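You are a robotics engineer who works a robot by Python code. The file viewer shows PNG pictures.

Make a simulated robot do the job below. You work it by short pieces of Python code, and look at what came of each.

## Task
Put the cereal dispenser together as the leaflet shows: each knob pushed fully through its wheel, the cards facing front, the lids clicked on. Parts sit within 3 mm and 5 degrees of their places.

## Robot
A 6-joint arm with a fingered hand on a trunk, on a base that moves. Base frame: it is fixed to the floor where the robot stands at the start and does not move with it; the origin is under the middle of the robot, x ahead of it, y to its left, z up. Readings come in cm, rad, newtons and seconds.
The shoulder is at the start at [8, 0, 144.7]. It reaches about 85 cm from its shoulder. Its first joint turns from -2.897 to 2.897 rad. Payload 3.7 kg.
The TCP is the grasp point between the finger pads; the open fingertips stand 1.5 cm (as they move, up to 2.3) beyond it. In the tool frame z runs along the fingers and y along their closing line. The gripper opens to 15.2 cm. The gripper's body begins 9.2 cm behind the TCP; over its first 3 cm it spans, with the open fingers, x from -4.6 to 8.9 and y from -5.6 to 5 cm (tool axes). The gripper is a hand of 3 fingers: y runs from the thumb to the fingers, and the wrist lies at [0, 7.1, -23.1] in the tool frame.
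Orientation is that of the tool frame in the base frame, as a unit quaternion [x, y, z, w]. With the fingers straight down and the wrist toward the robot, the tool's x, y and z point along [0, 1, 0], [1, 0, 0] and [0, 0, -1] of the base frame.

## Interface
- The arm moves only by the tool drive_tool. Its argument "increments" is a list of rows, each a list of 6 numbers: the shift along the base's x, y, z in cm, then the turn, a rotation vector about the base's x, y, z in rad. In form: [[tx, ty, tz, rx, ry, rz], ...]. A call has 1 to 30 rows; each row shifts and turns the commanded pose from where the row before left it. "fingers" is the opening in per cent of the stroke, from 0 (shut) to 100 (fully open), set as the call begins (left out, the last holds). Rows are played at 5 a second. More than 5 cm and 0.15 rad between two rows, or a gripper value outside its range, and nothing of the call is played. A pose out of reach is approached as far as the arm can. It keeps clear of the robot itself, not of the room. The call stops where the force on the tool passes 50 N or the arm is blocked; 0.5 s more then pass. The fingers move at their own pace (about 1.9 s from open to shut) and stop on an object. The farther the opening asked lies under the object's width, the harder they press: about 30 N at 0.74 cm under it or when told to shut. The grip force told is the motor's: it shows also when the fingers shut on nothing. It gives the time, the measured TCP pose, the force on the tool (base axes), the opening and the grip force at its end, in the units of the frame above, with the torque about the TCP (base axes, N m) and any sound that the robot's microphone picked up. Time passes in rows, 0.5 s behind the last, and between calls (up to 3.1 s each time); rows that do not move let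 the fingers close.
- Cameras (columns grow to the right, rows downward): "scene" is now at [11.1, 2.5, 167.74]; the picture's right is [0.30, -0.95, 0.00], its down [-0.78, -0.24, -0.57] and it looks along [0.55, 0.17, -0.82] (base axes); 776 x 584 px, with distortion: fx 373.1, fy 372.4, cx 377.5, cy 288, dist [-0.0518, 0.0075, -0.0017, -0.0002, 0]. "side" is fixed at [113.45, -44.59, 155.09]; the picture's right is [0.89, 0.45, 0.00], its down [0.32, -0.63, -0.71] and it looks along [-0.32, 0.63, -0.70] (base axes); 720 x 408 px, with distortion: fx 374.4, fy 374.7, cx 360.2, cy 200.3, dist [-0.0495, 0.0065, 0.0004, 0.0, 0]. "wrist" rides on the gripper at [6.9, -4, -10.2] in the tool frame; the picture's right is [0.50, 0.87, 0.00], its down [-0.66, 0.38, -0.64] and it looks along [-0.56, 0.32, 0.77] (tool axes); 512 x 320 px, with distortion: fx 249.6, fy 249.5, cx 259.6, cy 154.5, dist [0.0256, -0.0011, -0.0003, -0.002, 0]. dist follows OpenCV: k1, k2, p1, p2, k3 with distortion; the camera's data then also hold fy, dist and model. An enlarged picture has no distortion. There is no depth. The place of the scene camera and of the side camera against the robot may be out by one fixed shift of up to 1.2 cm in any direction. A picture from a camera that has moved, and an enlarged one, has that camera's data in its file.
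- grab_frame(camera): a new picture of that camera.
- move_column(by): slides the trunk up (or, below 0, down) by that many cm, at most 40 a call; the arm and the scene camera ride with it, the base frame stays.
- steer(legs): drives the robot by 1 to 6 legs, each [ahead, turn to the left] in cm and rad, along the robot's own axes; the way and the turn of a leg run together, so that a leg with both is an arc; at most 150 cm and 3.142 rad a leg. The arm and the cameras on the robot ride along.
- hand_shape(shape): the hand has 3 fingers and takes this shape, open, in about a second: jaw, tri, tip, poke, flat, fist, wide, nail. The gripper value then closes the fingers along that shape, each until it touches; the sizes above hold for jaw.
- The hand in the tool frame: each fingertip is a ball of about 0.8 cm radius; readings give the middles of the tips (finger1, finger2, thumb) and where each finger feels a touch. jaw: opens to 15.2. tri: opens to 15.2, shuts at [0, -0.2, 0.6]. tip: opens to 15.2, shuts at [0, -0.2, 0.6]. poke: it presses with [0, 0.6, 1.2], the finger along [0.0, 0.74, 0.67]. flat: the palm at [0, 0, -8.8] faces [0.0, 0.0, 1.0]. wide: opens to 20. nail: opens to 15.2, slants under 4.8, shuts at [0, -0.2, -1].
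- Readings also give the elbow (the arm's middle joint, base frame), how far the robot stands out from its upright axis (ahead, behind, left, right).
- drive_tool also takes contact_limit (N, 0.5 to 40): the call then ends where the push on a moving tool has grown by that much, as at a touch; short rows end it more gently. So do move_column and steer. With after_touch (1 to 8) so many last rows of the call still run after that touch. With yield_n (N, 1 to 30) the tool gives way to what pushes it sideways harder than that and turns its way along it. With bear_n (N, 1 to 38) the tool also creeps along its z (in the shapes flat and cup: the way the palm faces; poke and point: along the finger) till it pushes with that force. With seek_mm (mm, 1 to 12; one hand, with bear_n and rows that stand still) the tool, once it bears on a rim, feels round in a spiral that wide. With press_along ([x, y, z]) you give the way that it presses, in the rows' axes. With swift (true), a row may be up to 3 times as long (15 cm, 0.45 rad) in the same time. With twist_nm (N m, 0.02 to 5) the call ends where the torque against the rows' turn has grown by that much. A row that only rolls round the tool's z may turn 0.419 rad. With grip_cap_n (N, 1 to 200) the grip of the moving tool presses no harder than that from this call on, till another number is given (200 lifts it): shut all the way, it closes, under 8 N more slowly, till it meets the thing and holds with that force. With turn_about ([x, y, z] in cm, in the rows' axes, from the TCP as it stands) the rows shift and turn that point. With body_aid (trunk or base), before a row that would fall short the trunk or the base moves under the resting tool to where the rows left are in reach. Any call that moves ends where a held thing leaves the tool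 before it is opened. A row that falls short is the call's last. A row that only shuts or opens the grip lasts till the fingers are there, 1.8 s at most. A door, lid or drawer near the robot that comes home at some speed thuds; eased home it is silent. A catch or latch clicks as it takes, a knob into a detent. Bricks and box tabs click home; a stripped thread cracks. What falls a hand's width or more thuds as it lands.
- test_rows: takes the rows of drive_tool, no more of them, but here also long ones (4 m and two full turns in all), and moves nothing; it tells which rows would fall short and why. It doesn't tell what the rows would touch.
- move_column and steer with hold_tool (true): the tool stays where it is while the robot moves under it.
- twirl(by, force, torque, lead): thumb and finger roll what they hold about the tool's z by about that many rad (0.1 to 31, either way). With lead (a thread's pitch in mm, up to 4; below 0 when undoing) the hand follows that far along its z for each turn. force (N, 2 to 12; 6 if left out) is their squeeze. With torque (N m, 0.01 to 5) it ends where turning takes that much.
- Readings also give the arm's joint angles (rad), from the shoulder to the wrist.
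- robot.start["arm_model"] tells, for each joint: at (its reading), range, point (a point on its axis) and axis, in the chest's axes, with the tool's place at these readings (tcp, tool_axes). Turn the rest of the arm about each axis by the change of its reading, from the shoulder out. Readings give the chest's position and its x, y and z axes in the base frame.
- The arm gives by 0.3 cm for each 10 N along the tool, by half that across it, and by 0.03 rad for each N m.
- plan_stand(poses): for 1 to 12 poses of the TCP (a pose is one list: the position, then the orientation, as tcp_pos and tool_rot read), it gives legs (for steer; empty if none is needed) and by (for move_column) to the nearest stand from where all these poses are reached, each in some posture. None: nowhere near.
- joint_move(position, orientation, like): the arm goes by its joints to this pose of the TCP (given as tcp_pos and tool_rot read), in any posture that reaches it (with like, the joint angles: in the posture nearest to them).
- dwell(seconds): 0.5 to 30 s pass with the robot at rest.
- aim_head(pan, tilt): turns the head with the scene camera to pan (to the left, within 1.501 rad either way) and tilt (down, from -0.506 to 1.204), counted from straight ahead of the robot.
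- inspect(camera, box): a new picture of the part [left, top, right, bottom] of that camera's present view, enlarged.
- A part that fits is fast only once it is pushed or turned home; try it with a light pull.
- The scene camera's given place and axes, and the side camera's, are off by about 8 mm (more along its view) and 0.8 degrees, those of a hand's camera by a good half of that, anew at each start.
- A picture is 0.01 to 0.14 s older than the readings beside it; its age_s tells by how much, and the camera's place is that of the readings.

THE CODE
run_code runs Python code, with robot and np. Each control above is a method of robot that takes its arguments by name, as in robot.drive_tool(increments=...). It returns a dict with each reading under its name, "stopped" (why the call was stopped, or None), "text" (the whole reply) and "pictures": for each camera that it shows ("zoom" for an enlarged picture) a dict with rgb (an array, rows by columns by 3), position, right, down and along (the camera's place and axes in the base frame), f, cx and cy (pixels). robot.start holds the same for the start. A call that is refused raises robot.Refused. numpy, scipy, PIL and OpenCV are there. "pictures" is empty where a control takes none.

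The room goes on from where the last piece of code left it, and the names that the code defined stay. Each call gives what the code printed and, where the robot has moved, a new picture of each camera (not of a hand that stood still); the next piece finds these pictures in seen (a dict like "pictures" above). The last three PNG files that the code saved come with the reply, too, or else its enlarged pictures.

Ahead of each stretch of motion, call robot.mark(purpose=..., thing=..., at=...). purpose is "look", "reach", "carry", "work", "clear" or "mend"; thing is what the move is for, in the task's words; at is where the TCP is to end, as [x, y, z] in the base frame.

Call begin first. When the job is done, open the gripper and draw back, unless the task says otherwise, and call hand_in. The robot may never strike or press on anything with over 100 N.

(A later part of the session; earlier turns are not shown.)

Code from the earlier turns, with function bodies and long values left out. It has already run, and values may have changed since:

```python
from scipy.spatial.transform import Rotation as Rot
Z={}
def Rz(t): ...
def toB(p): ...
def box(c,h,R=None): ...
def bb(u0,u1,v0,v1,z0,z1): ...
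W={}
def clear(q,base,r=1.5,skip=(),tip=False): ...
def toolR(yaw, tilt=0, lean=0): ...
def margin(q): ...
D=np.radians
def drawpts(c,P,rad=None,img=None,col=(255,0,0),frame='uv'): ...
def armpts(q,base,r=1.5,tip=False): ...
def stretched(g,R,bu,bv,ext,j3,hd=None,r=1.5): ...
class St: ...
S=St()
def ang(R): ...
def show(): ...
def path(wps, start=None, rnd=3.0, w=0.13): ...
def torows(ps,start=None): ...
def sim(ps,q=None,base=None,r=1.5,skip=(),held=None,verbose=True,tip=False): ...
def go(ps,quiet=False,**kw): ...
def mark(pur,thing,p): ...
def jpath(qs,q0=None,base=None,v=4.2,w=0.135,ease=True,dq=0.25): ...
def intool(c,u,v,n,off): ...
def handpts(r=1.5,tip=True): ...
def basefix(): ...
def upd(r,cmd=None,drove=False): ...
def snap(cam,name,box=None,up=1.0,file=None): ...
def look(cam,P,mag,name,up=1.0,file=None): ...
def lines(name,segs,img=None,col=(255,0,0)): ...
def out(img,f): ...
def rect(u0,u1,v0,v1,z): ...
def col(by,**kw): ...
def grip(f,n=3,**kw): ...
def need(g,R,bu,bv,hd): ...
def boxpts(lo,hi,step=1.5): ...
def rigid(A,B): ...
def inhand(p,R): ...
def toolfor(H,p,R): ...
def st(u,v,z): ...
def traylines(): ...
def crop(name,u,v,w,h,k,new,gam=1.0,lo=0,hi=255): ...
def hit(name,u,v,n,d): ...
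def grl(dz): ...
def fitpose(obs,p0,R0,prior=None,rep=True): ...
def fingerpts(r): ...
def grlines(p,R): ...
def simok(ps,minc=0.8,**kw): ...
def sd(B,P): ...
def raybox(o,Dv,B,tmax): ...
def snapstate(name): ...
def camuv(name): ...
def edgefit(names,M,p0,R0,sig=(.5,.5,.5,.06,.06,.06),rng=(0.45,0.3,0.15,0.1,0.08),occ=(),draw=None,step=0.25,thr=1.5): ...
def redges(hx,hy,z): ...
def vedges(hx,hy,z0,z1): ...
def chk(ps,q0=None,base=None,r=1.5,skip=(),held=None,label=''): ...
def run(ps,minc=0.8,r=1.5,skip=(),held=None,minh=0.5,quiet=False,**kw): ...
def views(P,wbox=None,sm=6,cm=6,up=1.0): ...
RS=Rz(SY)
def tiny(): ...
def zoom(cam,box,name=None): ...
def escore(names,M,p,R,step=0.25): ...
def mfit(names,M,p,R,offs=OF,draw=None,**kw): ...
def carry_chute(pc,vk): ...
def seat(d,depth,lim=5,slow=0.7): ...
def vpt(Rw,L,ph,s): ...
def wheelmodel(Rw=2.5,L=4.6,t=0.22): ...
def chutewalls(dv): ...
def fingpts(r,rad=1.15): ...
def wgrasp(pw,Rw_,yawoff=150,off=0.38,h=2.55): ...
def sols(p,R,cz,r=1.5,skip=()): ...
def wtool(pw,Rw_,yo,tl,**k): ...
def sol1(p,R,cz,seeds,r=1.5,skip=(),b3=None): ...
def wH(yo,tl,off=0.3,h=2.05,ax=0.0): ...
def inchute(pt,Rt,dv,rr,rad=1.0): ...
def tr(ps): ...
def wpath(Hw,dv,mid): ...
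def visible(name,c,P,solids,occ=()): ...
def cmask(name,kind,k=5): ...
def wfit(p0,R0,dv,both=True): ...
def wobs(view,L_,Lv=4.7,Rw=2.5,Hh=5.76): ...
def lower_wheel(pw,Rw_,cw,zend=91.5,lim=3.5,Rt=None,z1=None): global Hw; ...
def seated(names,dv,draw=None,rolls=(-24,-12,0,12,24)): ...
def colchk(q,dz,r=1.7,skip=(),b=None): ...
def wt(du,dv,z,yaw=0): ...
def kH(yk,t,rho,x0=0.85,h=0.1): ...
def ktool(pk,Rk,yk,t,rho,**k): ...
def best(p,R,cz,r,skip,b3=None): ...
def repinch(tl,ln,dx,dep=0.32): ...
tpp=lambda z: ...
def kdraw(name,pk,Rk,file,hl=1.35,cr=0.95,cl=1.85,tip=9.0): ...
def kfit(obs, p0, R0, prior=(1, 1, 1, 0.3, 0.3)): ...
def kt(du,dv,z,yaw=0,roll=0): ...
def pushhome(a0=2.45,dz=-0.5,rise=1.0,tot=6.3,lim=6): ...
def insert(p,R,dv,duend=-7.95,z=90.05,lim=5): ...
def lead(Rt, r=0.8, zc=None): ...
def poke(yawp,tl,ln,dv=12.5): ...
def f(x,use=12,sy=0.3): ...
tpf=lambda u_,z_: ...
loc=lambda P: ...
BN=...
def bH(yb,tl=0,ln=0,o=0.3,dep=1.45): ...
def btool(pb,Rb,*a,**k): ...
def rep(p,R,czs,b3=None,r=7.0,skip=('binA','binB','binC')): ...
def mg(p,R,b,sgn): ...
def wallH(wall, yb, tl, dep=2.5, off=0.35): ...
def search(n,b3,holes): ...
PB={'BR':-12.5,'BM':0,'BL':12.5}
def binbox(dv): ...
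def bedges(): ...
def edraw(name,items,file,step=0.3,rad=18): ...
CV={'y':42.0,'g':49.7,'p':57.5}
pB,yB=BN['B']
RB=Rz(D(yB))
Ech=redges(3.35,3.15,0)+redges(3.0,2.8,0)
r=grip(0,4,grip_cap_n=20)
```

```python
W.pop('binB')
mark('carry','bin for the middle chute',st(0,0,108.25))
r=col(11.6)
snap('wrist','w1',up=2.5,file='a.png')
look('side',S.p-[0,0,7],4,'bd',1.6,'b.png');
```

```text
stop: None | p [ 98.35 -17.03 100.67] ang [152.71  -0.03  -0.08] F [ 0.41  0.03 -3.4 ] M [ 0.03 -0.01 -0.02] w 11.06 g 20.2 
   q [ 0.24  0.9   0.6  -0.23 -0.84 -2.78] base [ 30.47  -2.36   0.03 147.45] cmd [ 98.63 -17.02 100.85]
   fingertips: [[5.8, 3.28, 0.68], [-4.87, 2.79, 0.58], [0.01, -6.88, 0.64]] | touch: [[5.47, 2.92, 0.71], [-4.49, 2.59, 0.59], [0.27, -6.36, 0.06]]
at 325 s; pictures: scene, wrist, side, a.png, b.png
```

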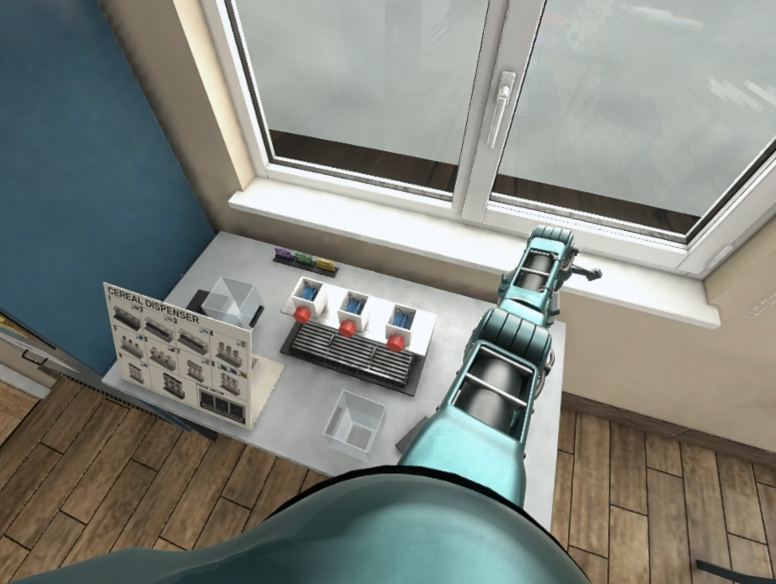

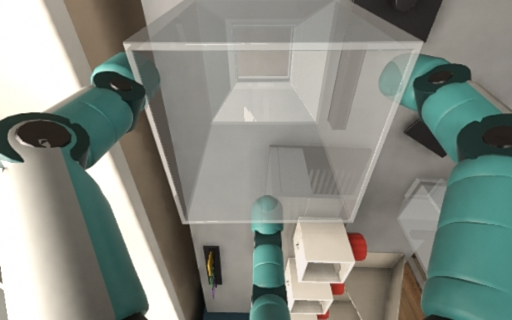

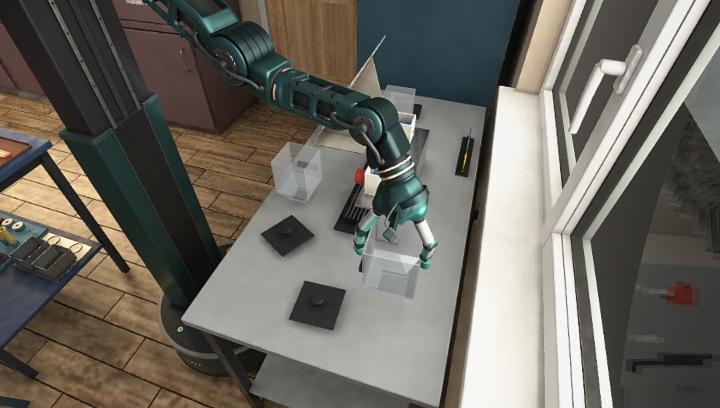

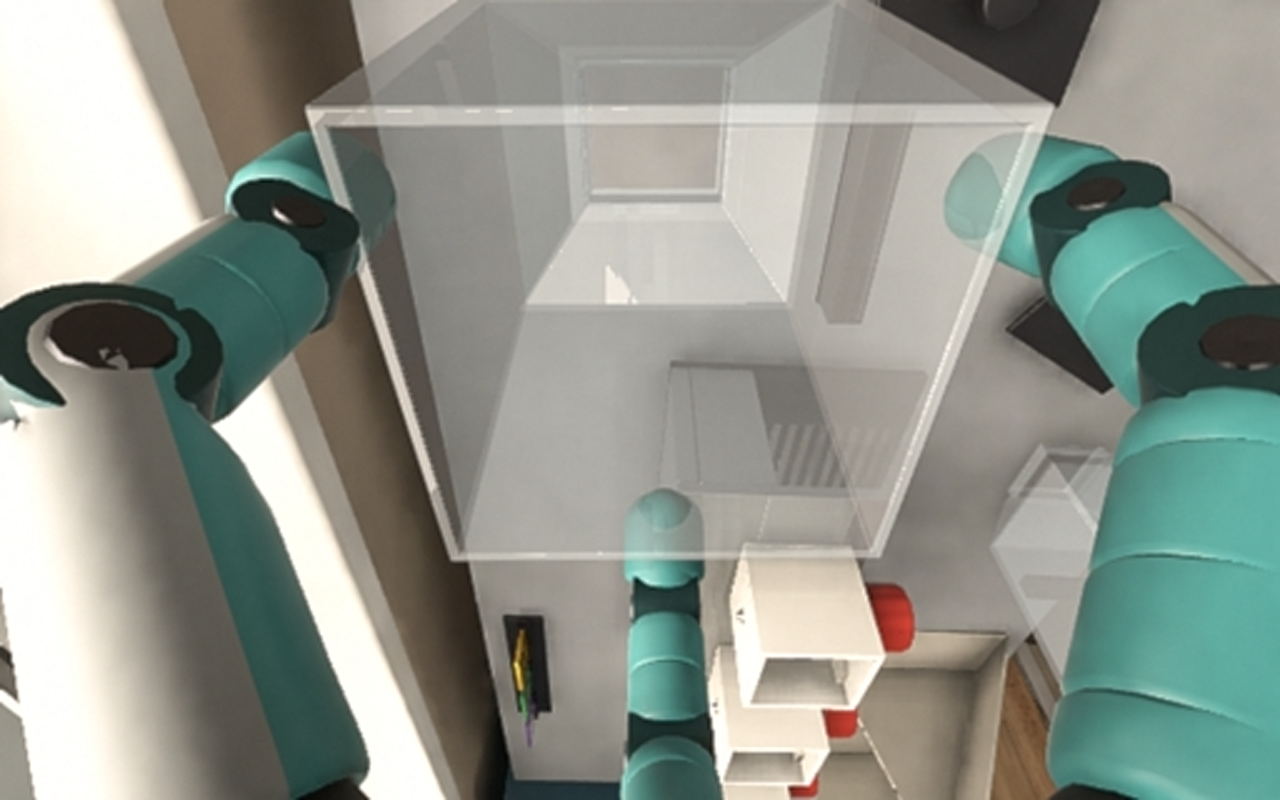

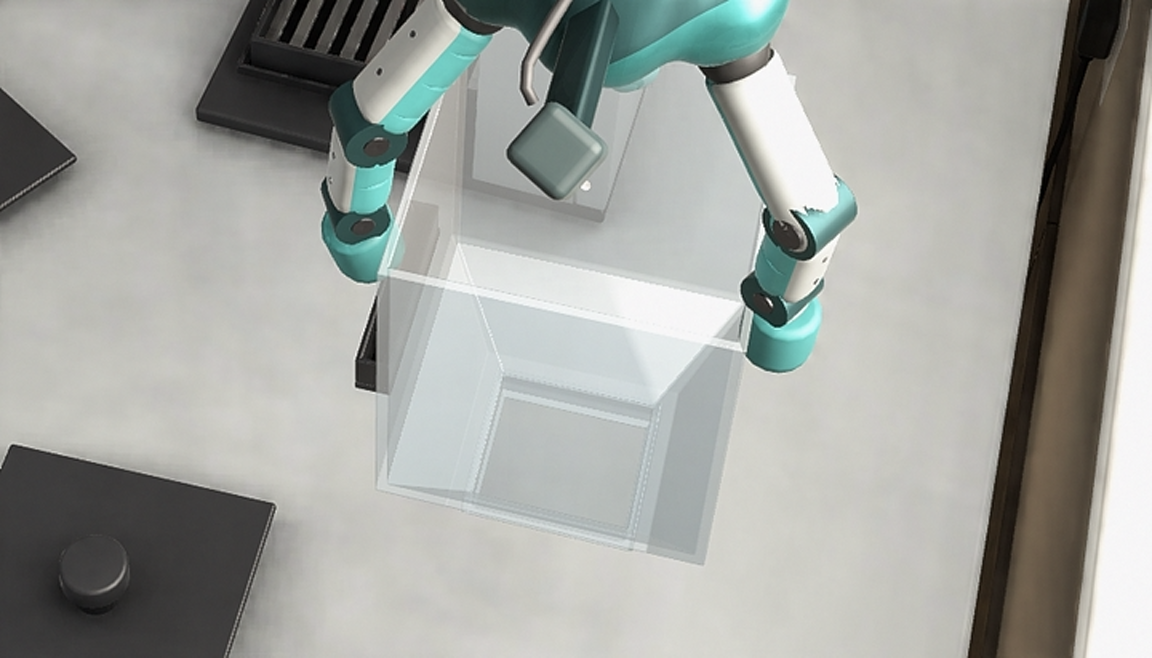

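```python
for h in (5.25,5.2,5.15):
    i_=h-0.25
    obs=[('w1',306,106,(h,-h,0)),('w1',1056,102,(-h,-h,0)),('w1',880,559,(-h,h,0)),('w1',452,561,(h,h,0)),('w1',327,126,(i_,-i_,0)),('w1',1030,123,(-i_,-i_,0)),
     ('w1',525,304,(i_,i_,-11.4)),('w1',788,302,(-i_,i_,-11.4)),
     ('bd',377,274,(-h,-h,0)),('bd',796,76,(h,h,0)),('bd',376,489,(-h,-h,-11.4)),('bd',705,565,(h,-h,-11.4))]
    p_,R_=fitpose(obs,pB+[0,0,11.5],RB); print('   spigot',p_+R_@[0,0,-16.1])
    p2,R2=fitpose(obs[:8],pB+[0,0,11.5],RB); print('   wrist only spigot',p2+R2@[0,0,-16.1])
```

```text
fit [ 98.38 -17.25 101.58] rpy [ 0.75 -0.41  2.88] res [2.7 2.2 0.9 1.3 0.4 0.7 1.9 2.7 3.5 5.4 2.2 4.2]
   spigot [ 98.48 -17.03  85.48]
fit [ 98.38 -17.26 101.56] rpy [ 0.6  -0.3   2.91] res [2.  1.7 1.8 0.7 1.1 1.2 1.1 1.3]
   wrist only spigot [ 98.45 -17.08  85.46]
fit [ 98.38 -17.33 101.67] rpy [ 0.79 -0.39  2.86] res [2.3 2.  0.8 1.4 0.9 0.8 0.9 2.1 2.6 7.2 1.4 5.6]
   spigot [ 98.48 -17.1   85.57]
fit [ 98.38 -17.33 101.65] rpy [ 0.75 -0.27  2.92] res [1.9 1.5 1.3 0.4 1.4 0.9 1.6 1.2]
   wrist only spigot [ 98.45 -17.12  85.56]
fit [ 98.39 -17.41 101.76] rpy [ 0.88 -0.4   2.85] res [1.9 1.8 0.9 1.7 1.4 0.7 1.4 2.5 2.7 8.8 2.1 7.1]
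   spigot [ 98.49 -17.15  85.66]
fit [ 98.39 -17.41 101.75] rpy [ 0.9  -0.25  2.92] res [1.6 1.4 1.2 0.9 1.7 0.8 2.4 1.5]
   wrist only spigot [ 98.45 -17.15  85.65]
at 325 s; pictures: none, as the robot has not moved
```

```python
h=5.25
p_,R_=fitpose([(a_,b_,c_,tuple(np.sign(m[k])*(5.25 if abs(m[k])>5.1 else 5.0) for k in(0,1))+(m[2],)) for a_,b_,c_,m in obs],pB+[0,0,11.5],RB)
H=inhand(p_,R_); print(H[0])
BP=np.vstack([np.linspace(a_,b_,7) for a_,b_ in np.array(bedges(),float)])
def heldpts(H,P): return H[0]+P@H[1].T
tp,tR=toolfor(H,st(0,0,111.25),RS); print(tp,ang(tR))
ps=path([(np.array([94.5,-6,112.6]),tR,4.2),(tp+[0,-3,1.2],tR,4.2),(tp,tR,2.0)],rnd=6)
run(ps,r=7,held=heldpts(H,BP),minh=0.9);
snap('wrist','w1',up=2.5,file='a.png'); look('side',st(0,0,98),6,'bd',1.8,'b.png'); look('scene',st(0,0,96),6,'bs',1.4,'c.png');
```

```text
fit [ 98.38 -17.25 101.58] rpy [ 0.75 -0.41  2.88] res [2.7 2.2 0.9 1.3 0.4 0.7 1.9 2.7 3.5 5.4 2.2 4.2]
[ 0.18 -0.13 -0.91]
[ 88.21  22.93 110.34] [149.66  -0.45  -0.83]
 rows 13 bad [] margin 0.22 jump 0.25 clear (14.72, 'P1', 12) ('held', (1.05, 'P2', 12)) q [-0.56  0.81  1.16 -0.62 -1.62 -2.18]
stop: None | p [ 87.98  23.04 110.31] ang [149.6   -0.25  -1.19] F [-0.62 -0.1  -3.6 ] M [ 0.02 -0.01  0.  ] w 11.04 g 19.5 
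   q [-0.57  0.8   1.18 -0.63 -1.63 -2.18] base [ 30.47  -2.36   0.03 147.45] cmd [ 88.21  22.93 110.34]
   fingertips: [[5.8, 3.28, 0.68], [-4.87, 2.79, 0.58], [0.01, -6.88, 0.64]] | touch: [[5.51, 2.96, 0.76], [-4.56, 2.57, 0.59], [0.34, -6.37, 0.19]] | joints allow a turn about the tool's z of: [0.873, -0.873]
at 328 s; pictures: scene, wrist, side, a.png, b.png, c.png
```

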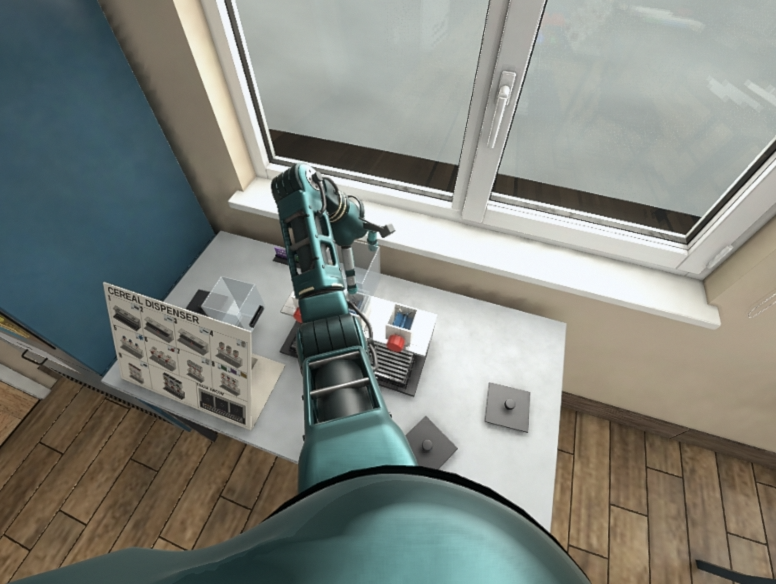

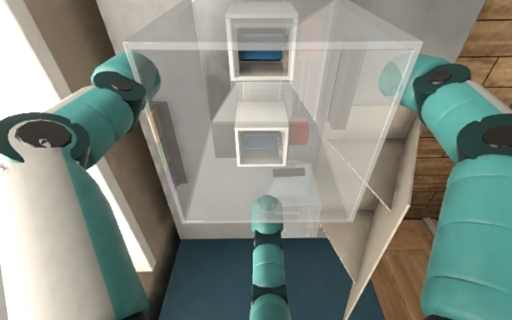

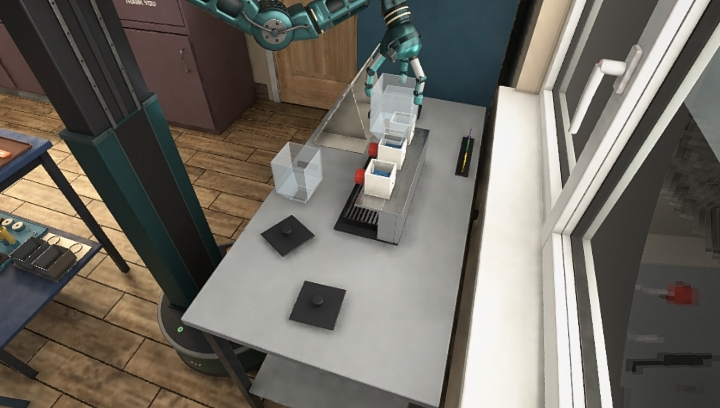

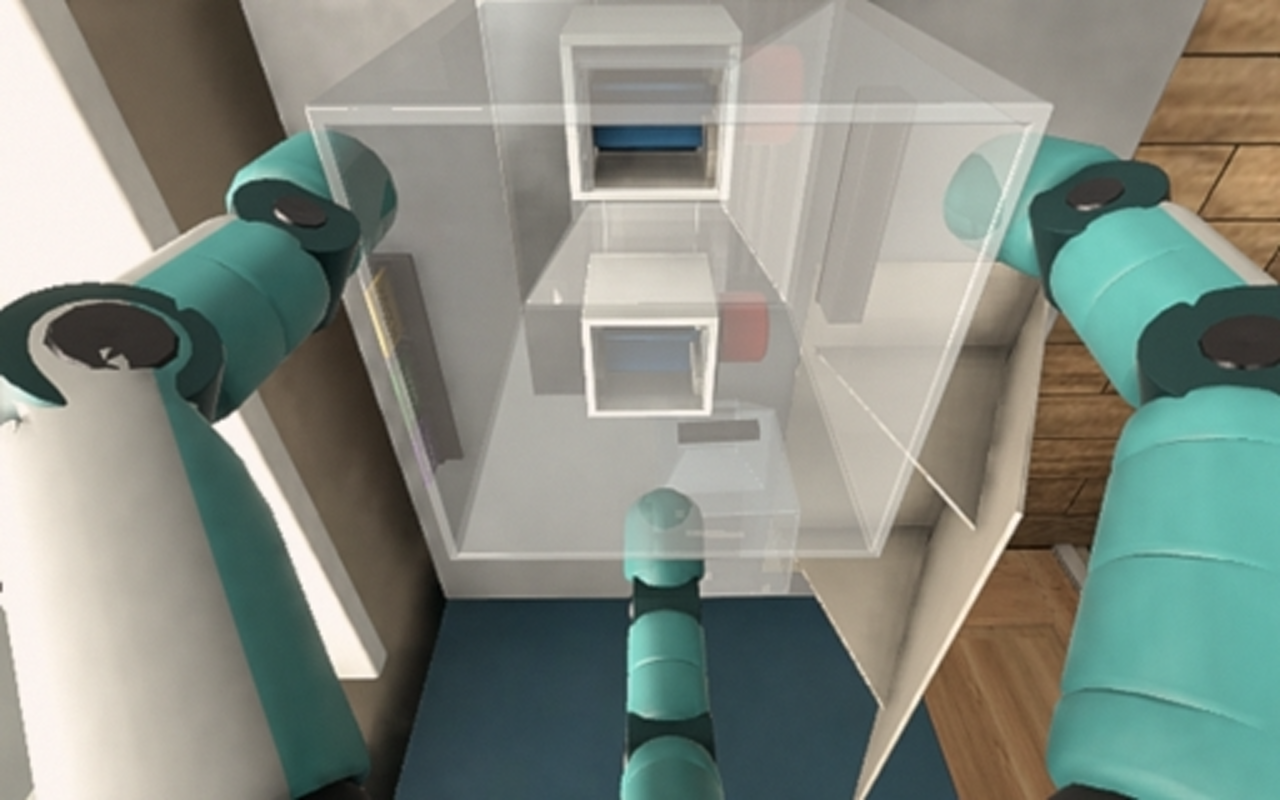

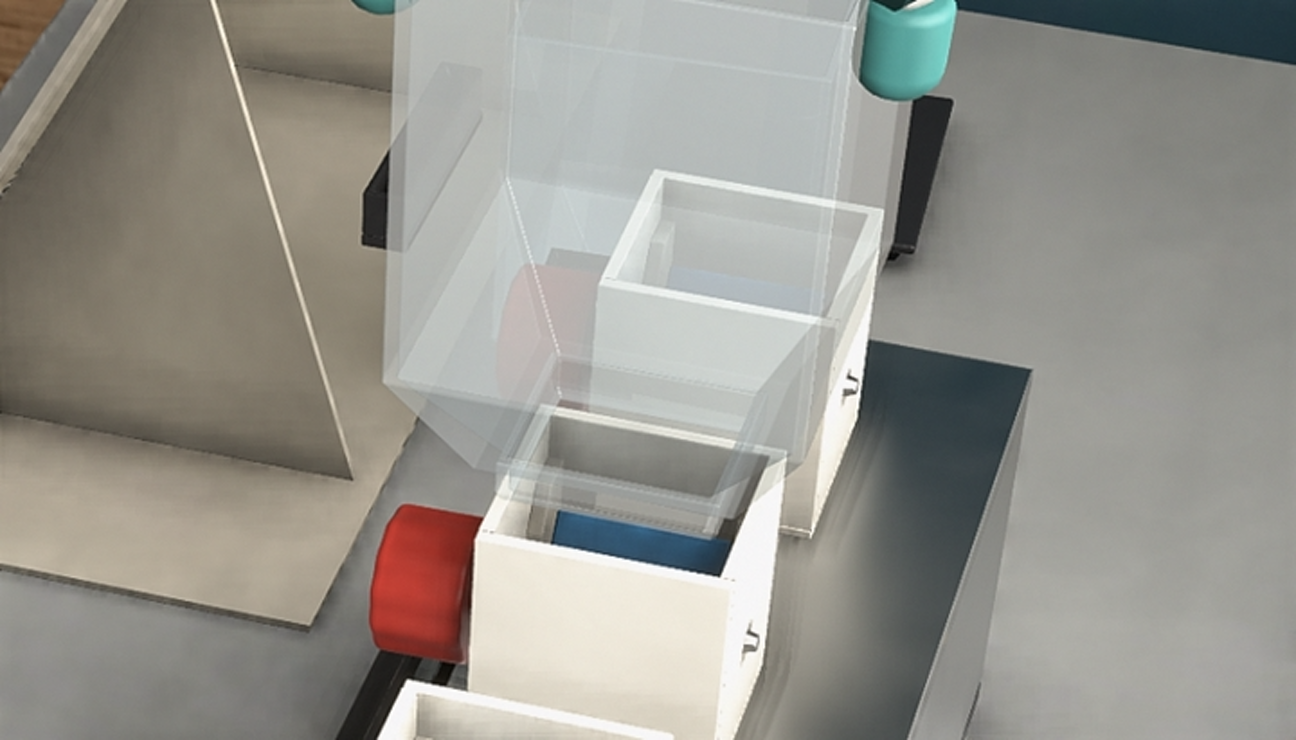

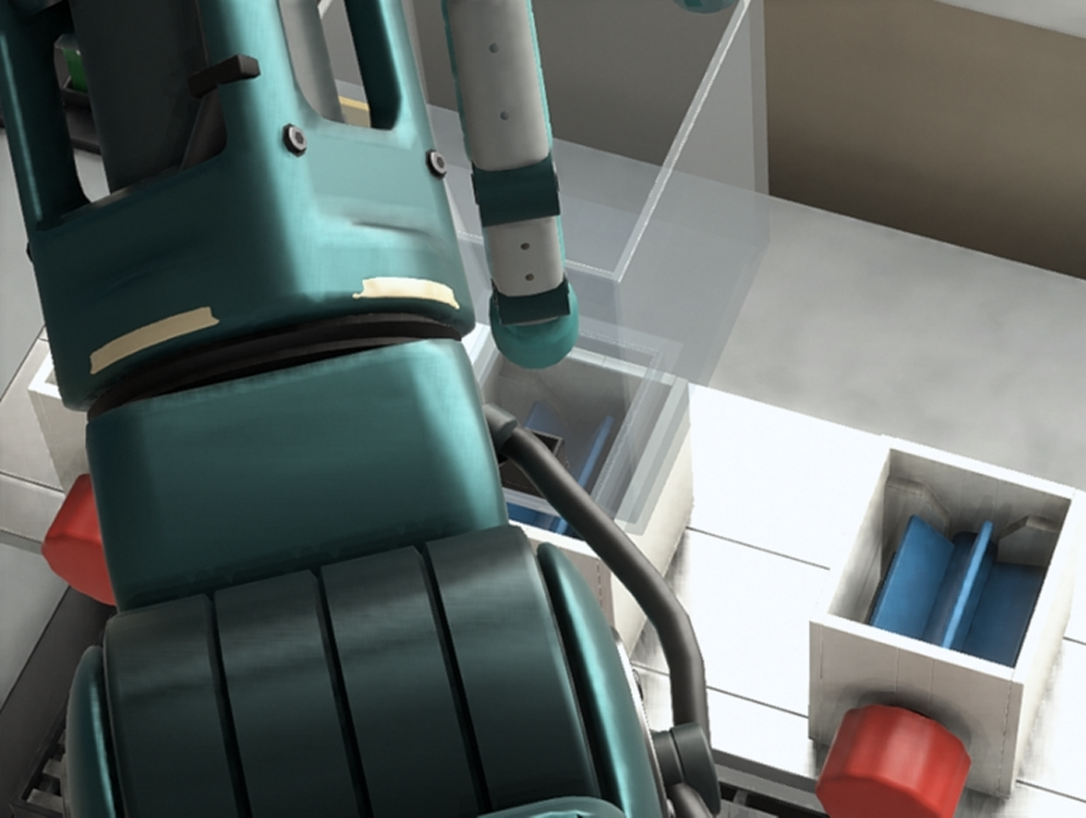

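```python
def hp(H): return S.p+S.R@H[0],S.R@H[1]
p_,R_=hp(H); print(p_,Rot.from_matrix(R_).as_euler('xyz',degrees=True),'spigot',p_+R_@[0,0,-16.1])
snap('wrist','w2',[200,0,328,96],up=2.2)
edraw('w2',[(redges(2.675,2.675,-16.1),p_,R_,(255,0,0)),(Ech,st(0,0,94.13),RS,(0,160,0))],'a.png',step=0.4)
out(Z['w2']['rgb'],'b.png')
crop('bd',620,450,520,360,2.4,'bd2')
edraw('bd2',[(bedges(),p_,R_,(255,0,0)),(Ech,st(0,0,94.13),RS,(0,160,0))],'c.png',step=0.5);
```

```text
[ 88.    22.84 111.22] [-0.36 -0.2  -0.23] spigot [88.06 22.73 95.12]
at 328 s; pictures: a.png, b.png, c.png
```

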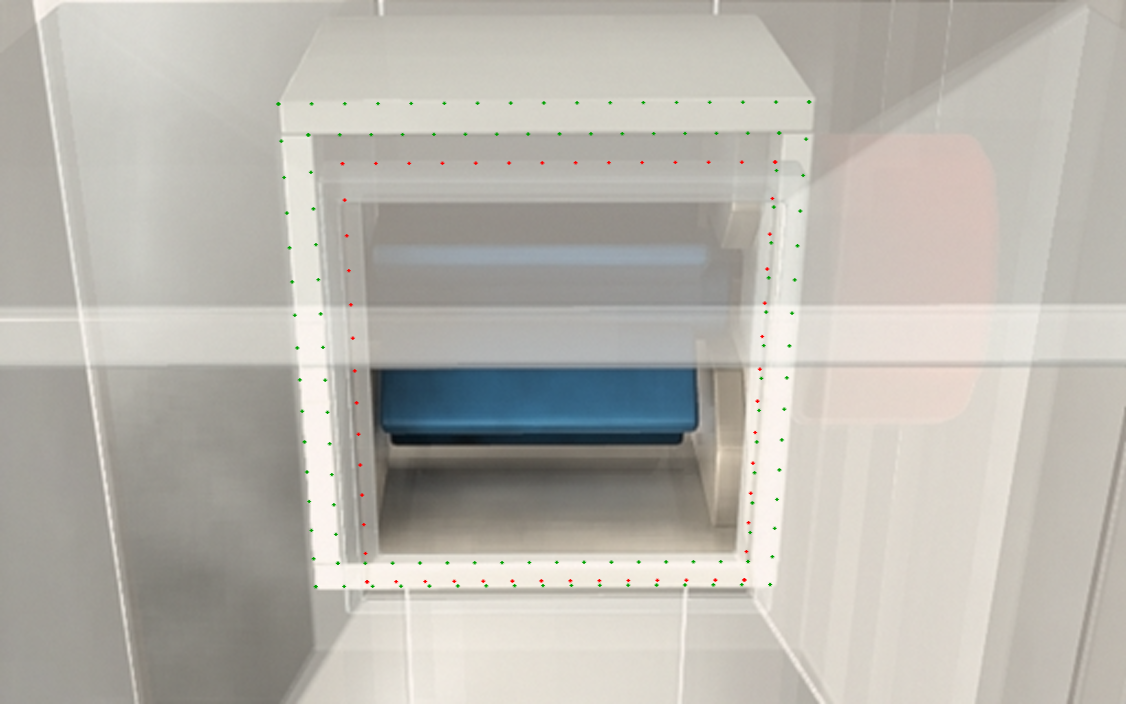

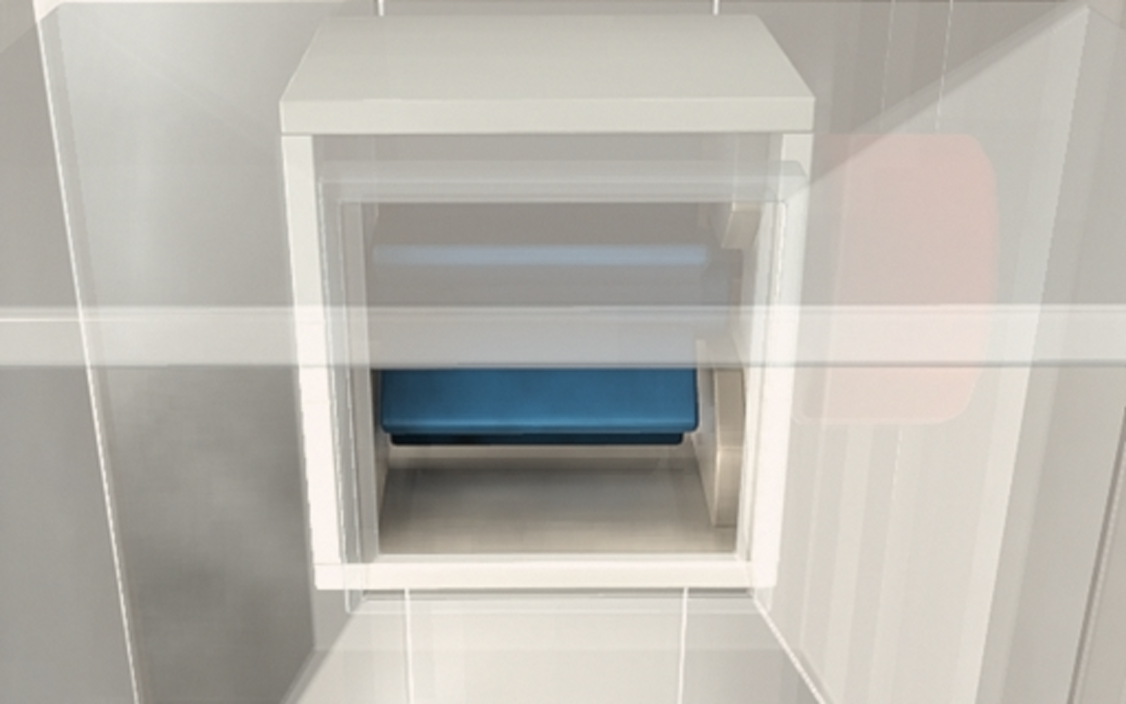

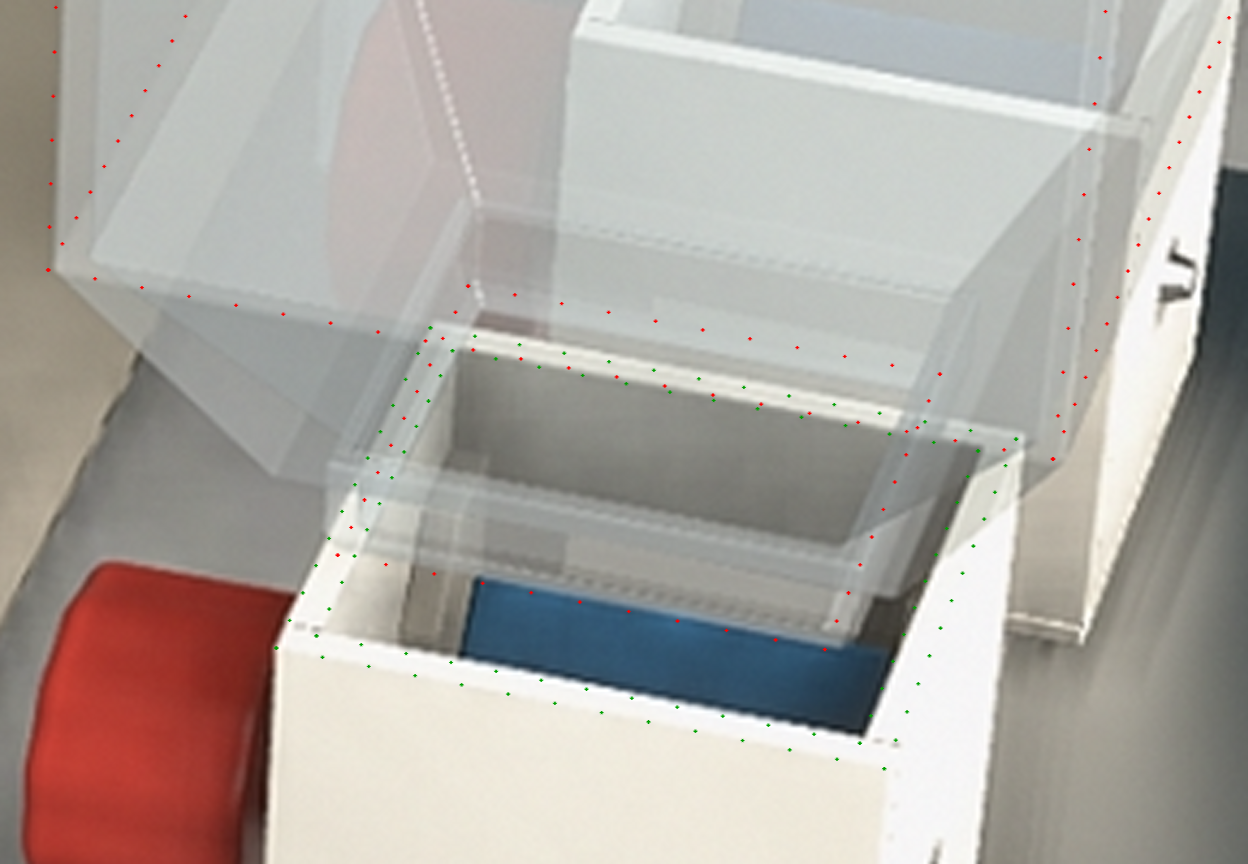

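```python
r=seat([0.17,0.05],2.1,lim=6); print([l for l in r['text'].split('\n') if 'sound' in l or 'click' in l])
p_,R_=hp(H); print(p_,Rot.from_matrix(R_).as_euler('xyz',degrees=True),'spigot',p_+R_@[0,0,-16.1])
snap('wrist','w2',[200,0,328,96],up=2.2,file='a.png'); look('side',st(0,0,98),6,'bd',1.8)
crop('bd',620,450,520,360,2.4,'bd2')
edraw('bd2',[(bedges(),p_,R_,(255,0,0)),(Ech,st(0,0,94.13),RS,(0,160,0))],'c.png',step=0.5);
```

```text
stop: None | p [ 88.2   23.13 108.12] ang [149.65  -0.27  -1.02] F [-0.69 -1.1   3.7 ] M [0.06 0.04 0.07] w 10.99 g 20.4 
   q [-0.56  0.79  1.11 -0.63 -1.56 -2.14] base [ 30.47  -2.36   0.03 147.42] cmd [ 88.38  22.98 107.94]
   fingertips: [[5.8, 3.28, 0.68], [-4.87, 2.79, 0.58], [0.01, -6.88, 0.64]] | touch: [[5.49, 2.86, 0.71], [-4.45, 2.58, 0.51], [0.32, -6.32, 0.13]] | joints allow a turn about the tool's z of: [0.698, -0.873]
[]
[ 88.22  22.92 109.03] [-0.19 -0.18 -0.18] spigot [88.27 22.87 92.93]
at 331 s; pictures: scene, wrist, side, a.png, c.png
```

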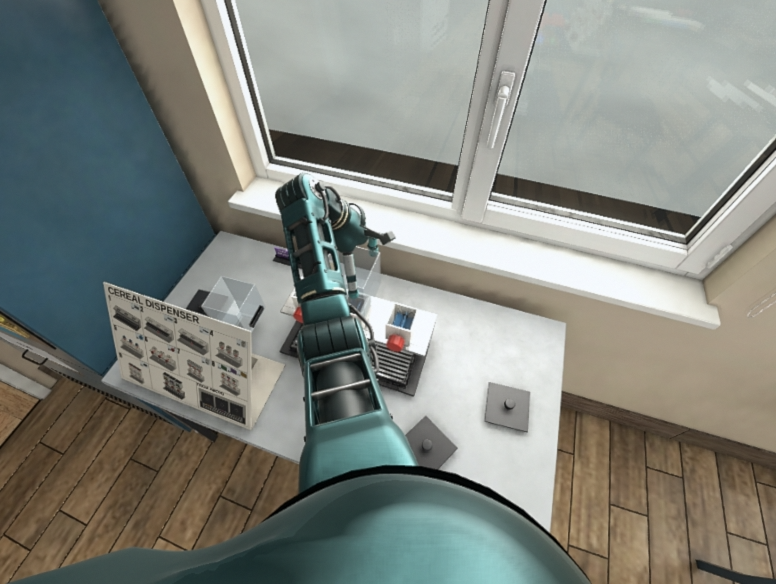

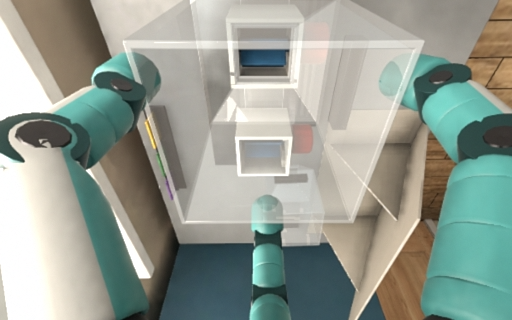

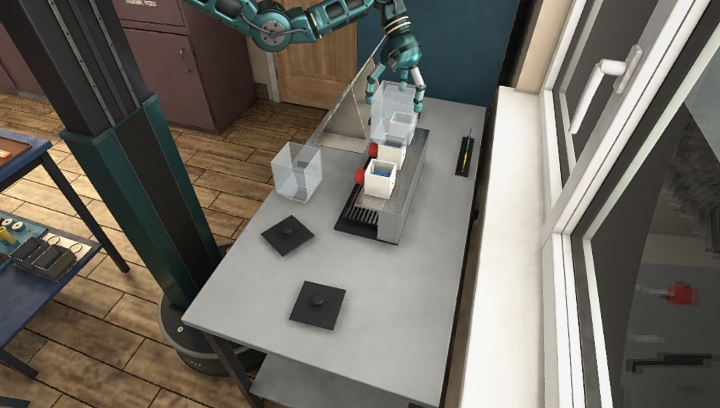

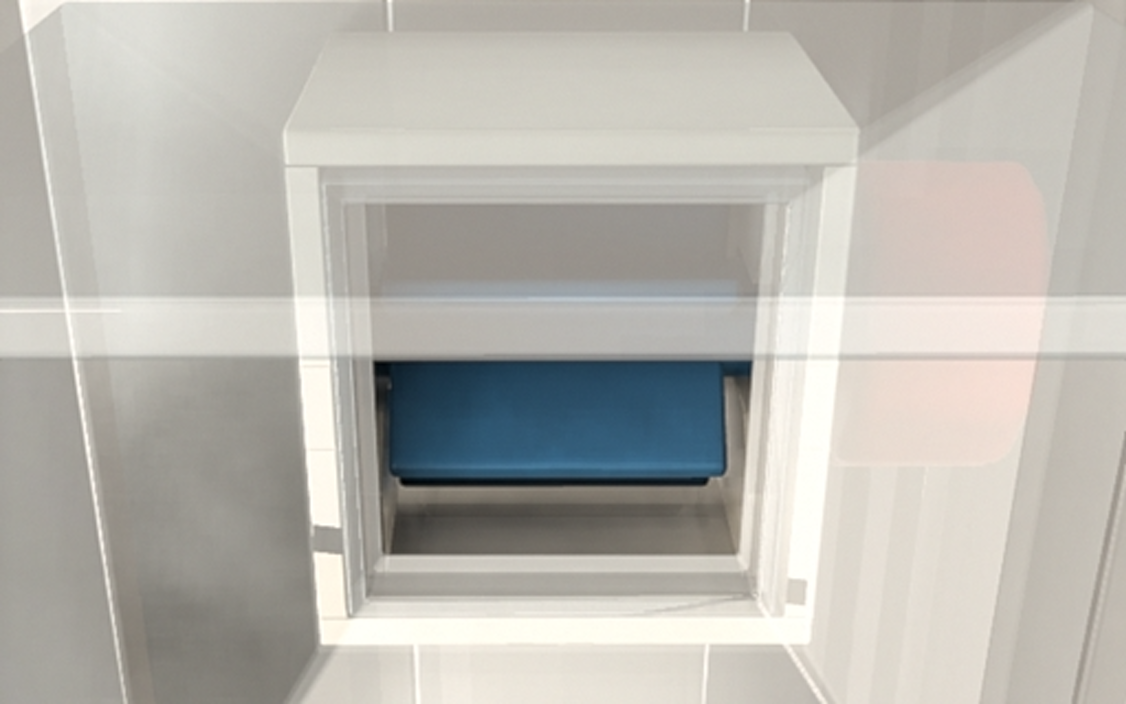

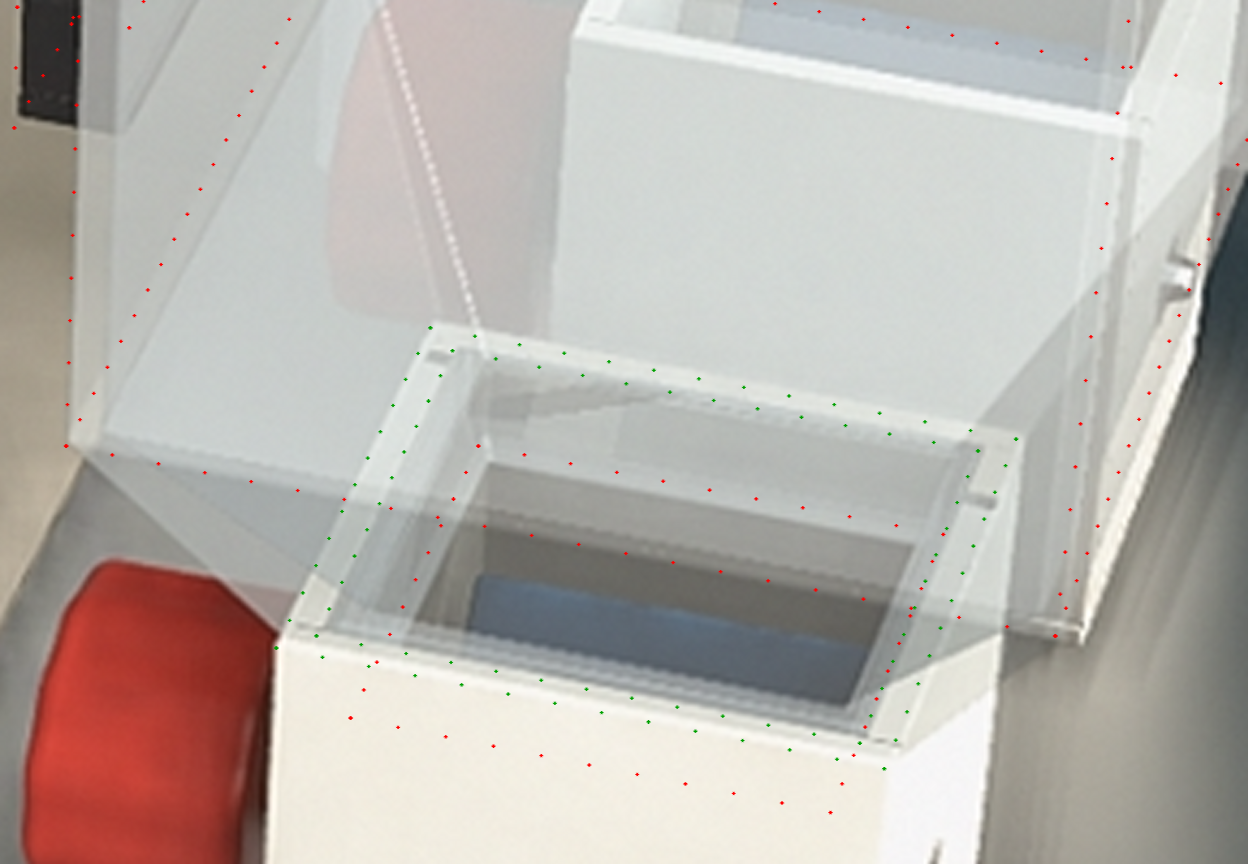

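```python
snap('side','sb',[130,200,430,408],up=1.8,file='a.png')
print([k for k in Z.keys()][:200])
```

```text
['a', 'b', 'c', 's1', 's2', 'd1', 'd2', 'd3', 'd4', 'h1', 'h2', 'w0', 's3', 's4', 'w1', 't1', 't2', 'w2', 'h3', 'w3', 's5', 'e1', 'e2', 'e3', 's6', 'e4', 'g1', 'g2', 'g3', 'SC', 'SD', 'WR', 'w4', 'h4', 'w5', 'w6', 's7', 's8', 's9', 's10', 'w7', 'w8', 'h5', 'w9', 'h6', 'w10', 's11', 'w11', 'w12', 'h7', 's12', 's13', 's14', 'w13', 'h8', 's15', 'c1', 'c2', 's16', 'c3', 'c4', 'g4', 'g5', 'w14', 'w15', 'h9', 's17', 's18', 'w16', 's19', 's20', 's21', 'd5', 's22', 'vw', 'vd', 'vs', 'w17', 'w18', 'w19', 'cw', 'cd', 'cw2', 'cd2', 'k1s', 'k2s', 'k3s', 'bAs', 'bBs', 'bCs', 'ch1', 'k3d', 'k12d', 'cs', 'bAs2', 'bBs2', 'bCs2', 'ch2', 'cg', 'bBd', 'bAd', 'n_sc', 'n_sd', 'n_w', 'bd', 'bs', 'cs_r', 'cd_r', 'cw_r', 'bd2', 'sb']
at 331 s; pictures: a.png
```

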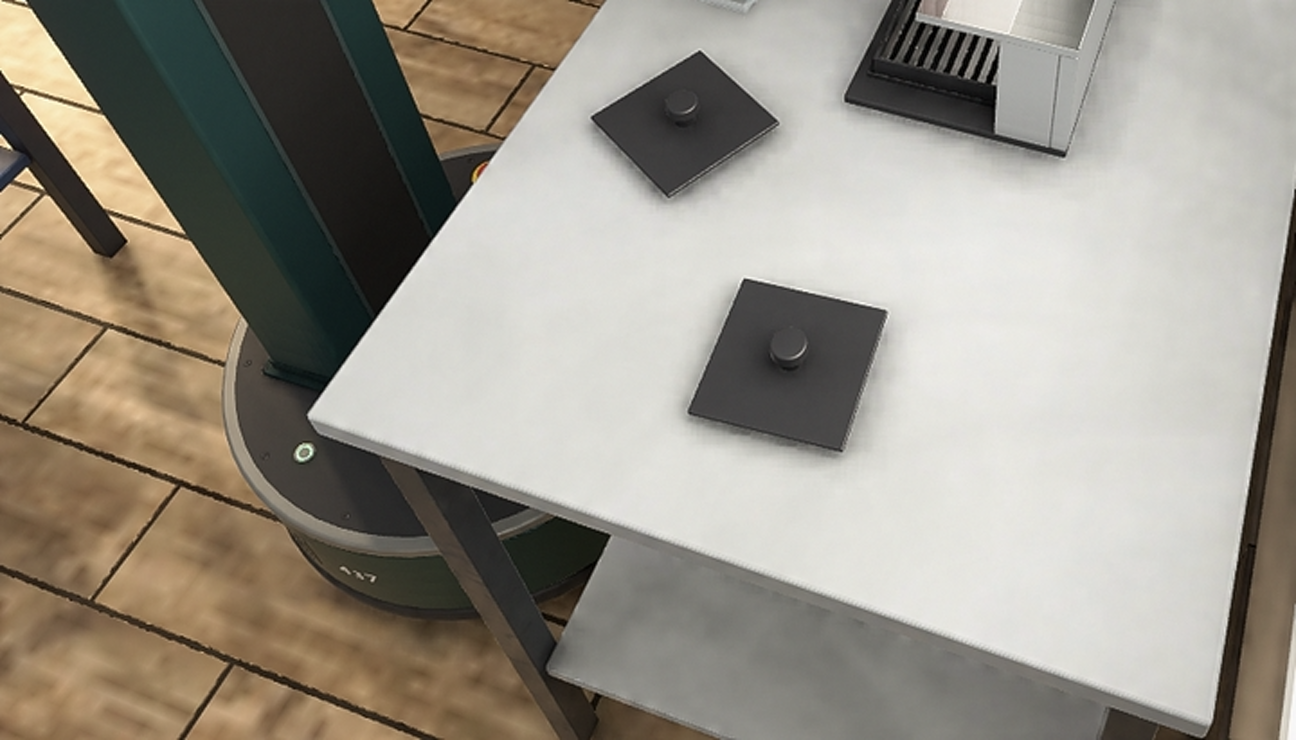

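```python
pA,yA=BN['A']; RA=Rz(D(yA)); pC,yC=BN['C']; RC=Rz(D(yC))
for bv in (42,45,48,51,54):
  for hd in (-20,-10,0):
    b3=(30.5,bv,D(hd)); o=[]
    for tl in (0,8):
        a1=max(mg(*btool(pA+[0,0,dz],RA,150,tl,0),b3+(147.5,),-1) for dz in(0,))
        a1b=mg(*btool(pA+[0,0,6],RA,150,tl,0),b3+(147.5,),-1)
        a2=mg(*btool(st(0,12.5,109.1),RS,150,tl,0),b3+(147.5,),-1); a3=mg(*btool(st(0,12.5,112.5),RS,150,tl,0),b3+(147.5,),-1)
        c1=max(mg(*btool(pC,RC,210,tl,0),b3+(cz,),1) for cz in(147.5,143,139)); c1b=mg(*btool(pC+[0,0,6],RC,210,tl,0),b3+(147.5,),1)
        c2=mg(*btool(st(0,-12.5,109.1),RS,210,tl,0),b3+(147.5,),1); c3=mg(*btool(st(0,-12.5,112.5),RS,210,tl,0),b3+(147.5,),1)
        o.append(np.round([a1,a1b,a2,a3,c1,c1b,c2,c3],2))
    print(bv,hd,*o)
```

```text
42 -20 [0.43 0.26 0.28 0.25 0.28 0.23 0.5  0.42] [0.45 0.3  0.31 0.28 0.27 0.22 0.52 0.45]
42 -10 [0.46 0.28 0.25 0.22 0.45 0.19 0.51 0.42] [0.48 0.33 0.29 0.25 0.24 0.19 0.52 0.45]
42 0 [0.48 0.31 0.23 0.2  0.41 0.17 0.53 0.44] [0.51 0.36 0.26 0.23 0.21 0.16 0.53 0.46]
45 -20 [0.49 0.31 0.23 0.2  0.44 0.17 0.56 0.47] [0.51 0.36 0.26 0.23 0.22 0.17 0.55 0.47]
45 -10 [0.52 0.34 0.2  0.17 0.39 0.14 0.58 0.48] [0.54 0.39 0.23 0.2  0.38 0.13 0.56 0.48]
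45 0 [ 0.54  0.37  0.18  0.15  0.35  0.12 -1.    0.51] [0.57 0.42 0.2  0.18 0.35 0.11 0.58 0.5 ]
48 -20 [ 0.55  0.37  0.17  0.15  0.37  0.12 -1.    0.55] [0.58 0.42 0.2  0.18 0.17 0.12 0.6  0.52]
48 -10 [ 0.58  0.4   0.15  0.13  0.33  0.09 -1.   -1.  ] [0.61 0.45 0.17 0.15 0.33 0.09 0.62 0.53]
48 0 [ 0.6   0.42  0.12  0.1   0.31  0.07 -1.   -1.  ] [ 0.64  0.47  0.15  0.13  0.3   0.06 -1.    0.56]
51 -20 [ 0.61  0.43  0.12  0.1   0.33  0.08 -1.   -1.  ] [ 0.64  0.48  0.14  0.13  0.12  0.07 -1.    0.57]
51 -10 [ 0.64  0.46  0.1   0.08  0.29  0.05 -1.   -1.  ] [ 0.67  0.51  0.12  0.1   0.29  0.04 -1.   -1.  ]
51 0 [ 0.67  0.48  0.07  0.06  0.27  0.03 -1.   -1.  ] [ 0.7   0.53  0.09  0.08  0.27  0.02 -1.   -1.  ]
54 -20 [ 0.68  0.49  0.07  0.06  0.29  0.04 -1.   -1.  ] [ 0.71  0.54  0.09  0.08  0.08  0.03 -1.   -1.  ]
54 -10 [ 0.71  0.52  0.05  0.03  0.26  0.01 -1.   -1.  ] [ 0.74  0.57  0.06  0.05  0.06  0.01 -1.   -1.  ]
54 0 [ 0.75  0.55  0.02  0.01  0.24 -0.   -1.   -1.  ] [ 0.77  0.6   0.03  0.03  0.04 -1.   -1.   -1.  ]
at 331 s; pictures: none, as the robot has not moved
```

```python
W0=dict(W)
for k in('binA','binC'): W.pop(k)
for k,dv in PB.items(): W[k]=binbox(dv)
def cardsearch(cv_,bu,bv,hd,yaws=(120,240),tls=(22,25,28),lns=(-18,-12,-6,0,6,12,18),cu=109.4,cz=78.1):
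    L=[]
    for yaw in yaws:
        for tl in tls:
            for ln in lns:
                R=toolR(D(yaw),D(tl),D(ln)); g=np.array([cu,cv_,cz])-0.6*R[:,2]
                for q,b in stretched(g,R,bu,bv,60.5,0.07,hd=hd):
                    if q[2]>0.25: continue
                    L.append((clear(q,b,2.2,('cards',),False),yaw,tl,ln,round(b[3],1),np.round(q,2)))
    L.sort(key=lambda x:-x[0][0]); return L
for bv in(44,46,48):
    for cn,cv_ in CV.items():
        L=cardsearch(cv_,30.5,bv,0.0)
        for yaw in(120,240):
            l=[x for x in L if x[1]==yaw]
            print(bv,cn,l[0] if l else None)
W.clear(); W.update(W0)
```

```text
44 y ((1.54, 'BL'), 120, 28, 6, np.float64(118.9), array([-0.04,  1.18,  0.07, -0.97, -0.68, -1.25]))
44 y ((-1.41, 'BL'), 240, 22, -18, np.float64(113.9), array([ 0.02,  1.3 ,  0.07,  0.54, -0.78,  1.56]))
44 g ((2.01, 'leaf'), 120, 28, 18, np.float64(118.7), array([-0.1 ,  1.2 ,  0.07, -0.75, -0.68, -1.25]))
44 g ((2.05, 'leaf'), 240, 28, -12, np.float64(119.0), array([-0.07,  1.19,  0.07,  0.78, -0.59,  1.39]))
44 p ((0.8, 'leaf'), 120, 28, 18, np.float64(114.7), array([-0.23,  1.27,  0.07, -0.77, -0.82, -1.18]))
44 p ((1.22, 'leaf'), 240, 25, -6, np.float64(114.1), array([-0.16,  1.28,  0.07,  0.72, -0.63,  1.64]))
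46 y ((1.86, 'leaf'), 120, 22, 6, np.float64(113.6), array([ 0.  ,  1.3 ,  0.07, -0.76, -0.79, -1.54]))
46 y ((-1.28, 'BL'), 240, 22, -18, np.float64(113.6), array([ 0.06,  1.31,  0.07,  0.56, -0.8 ,  1.52]))
46 g ((2.14, 'back'), 120, 28, 18, np.float64(119.2), array([-0.06,  1.19,  0.07, -0.74, -0.65, -1.28]))
46 g ((2.14, 'leaf'), 240, 28, -12, np.float64(119.3), array([-0.03,  1.18,  0.07,  0.81, -0.61,  1.35]))
46 p ((1.21, 'leaf'), 120, 28, 18, np.float64(116.1), array([-0.2 ,  1.24,  0.07, -0.77, -0.78, -1.19]))
46 p ((1.48, 'leaf'), 240, 25, -6, np.float64(115.2), array([-0.13,  1.26,  0.07,  0.76, -0.64,  1.58]))
48 y ((1.82, 'leaf'), 120, 22, 6, np.float64(113.5), array([ 0.04,  1.3 ,  0.07, -0.74, -0.77, -1.58]))
48 y ((-1.16, 'BL'), 240, 22, -18, np.float64(112.9), array([ 0.09,  1.32,  0.07,  0.57, -0.83,  1.49]))
48 g ((2.21, 'leaf'), 120, 25, 18, np.float64(117.1), array([-0.02,  1.24,  0.07, -0.62, -0.69, -1.45]))
48 g ((2.22, 'leaf'), 240, 28, -18, np.float64(119.4), array([-0.03,  1.18,  0.07,  0.67, -0.59,  1.4 ]))
48 p ((1.55, 'leaf'), 120, 28, 18, np.float64(117.3), array([-0.16,  1.22,  0.07, -0.77, -0.74, -1.21]))
48 p ((1.72, 'leaf'), 240, 28, -12, np.float64(118.0), array([-0.13,  1.21,  0.07,  0.71, -0.56,  1.5 ]))
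at 331 s; pictures: none, as the robot has not moved
```

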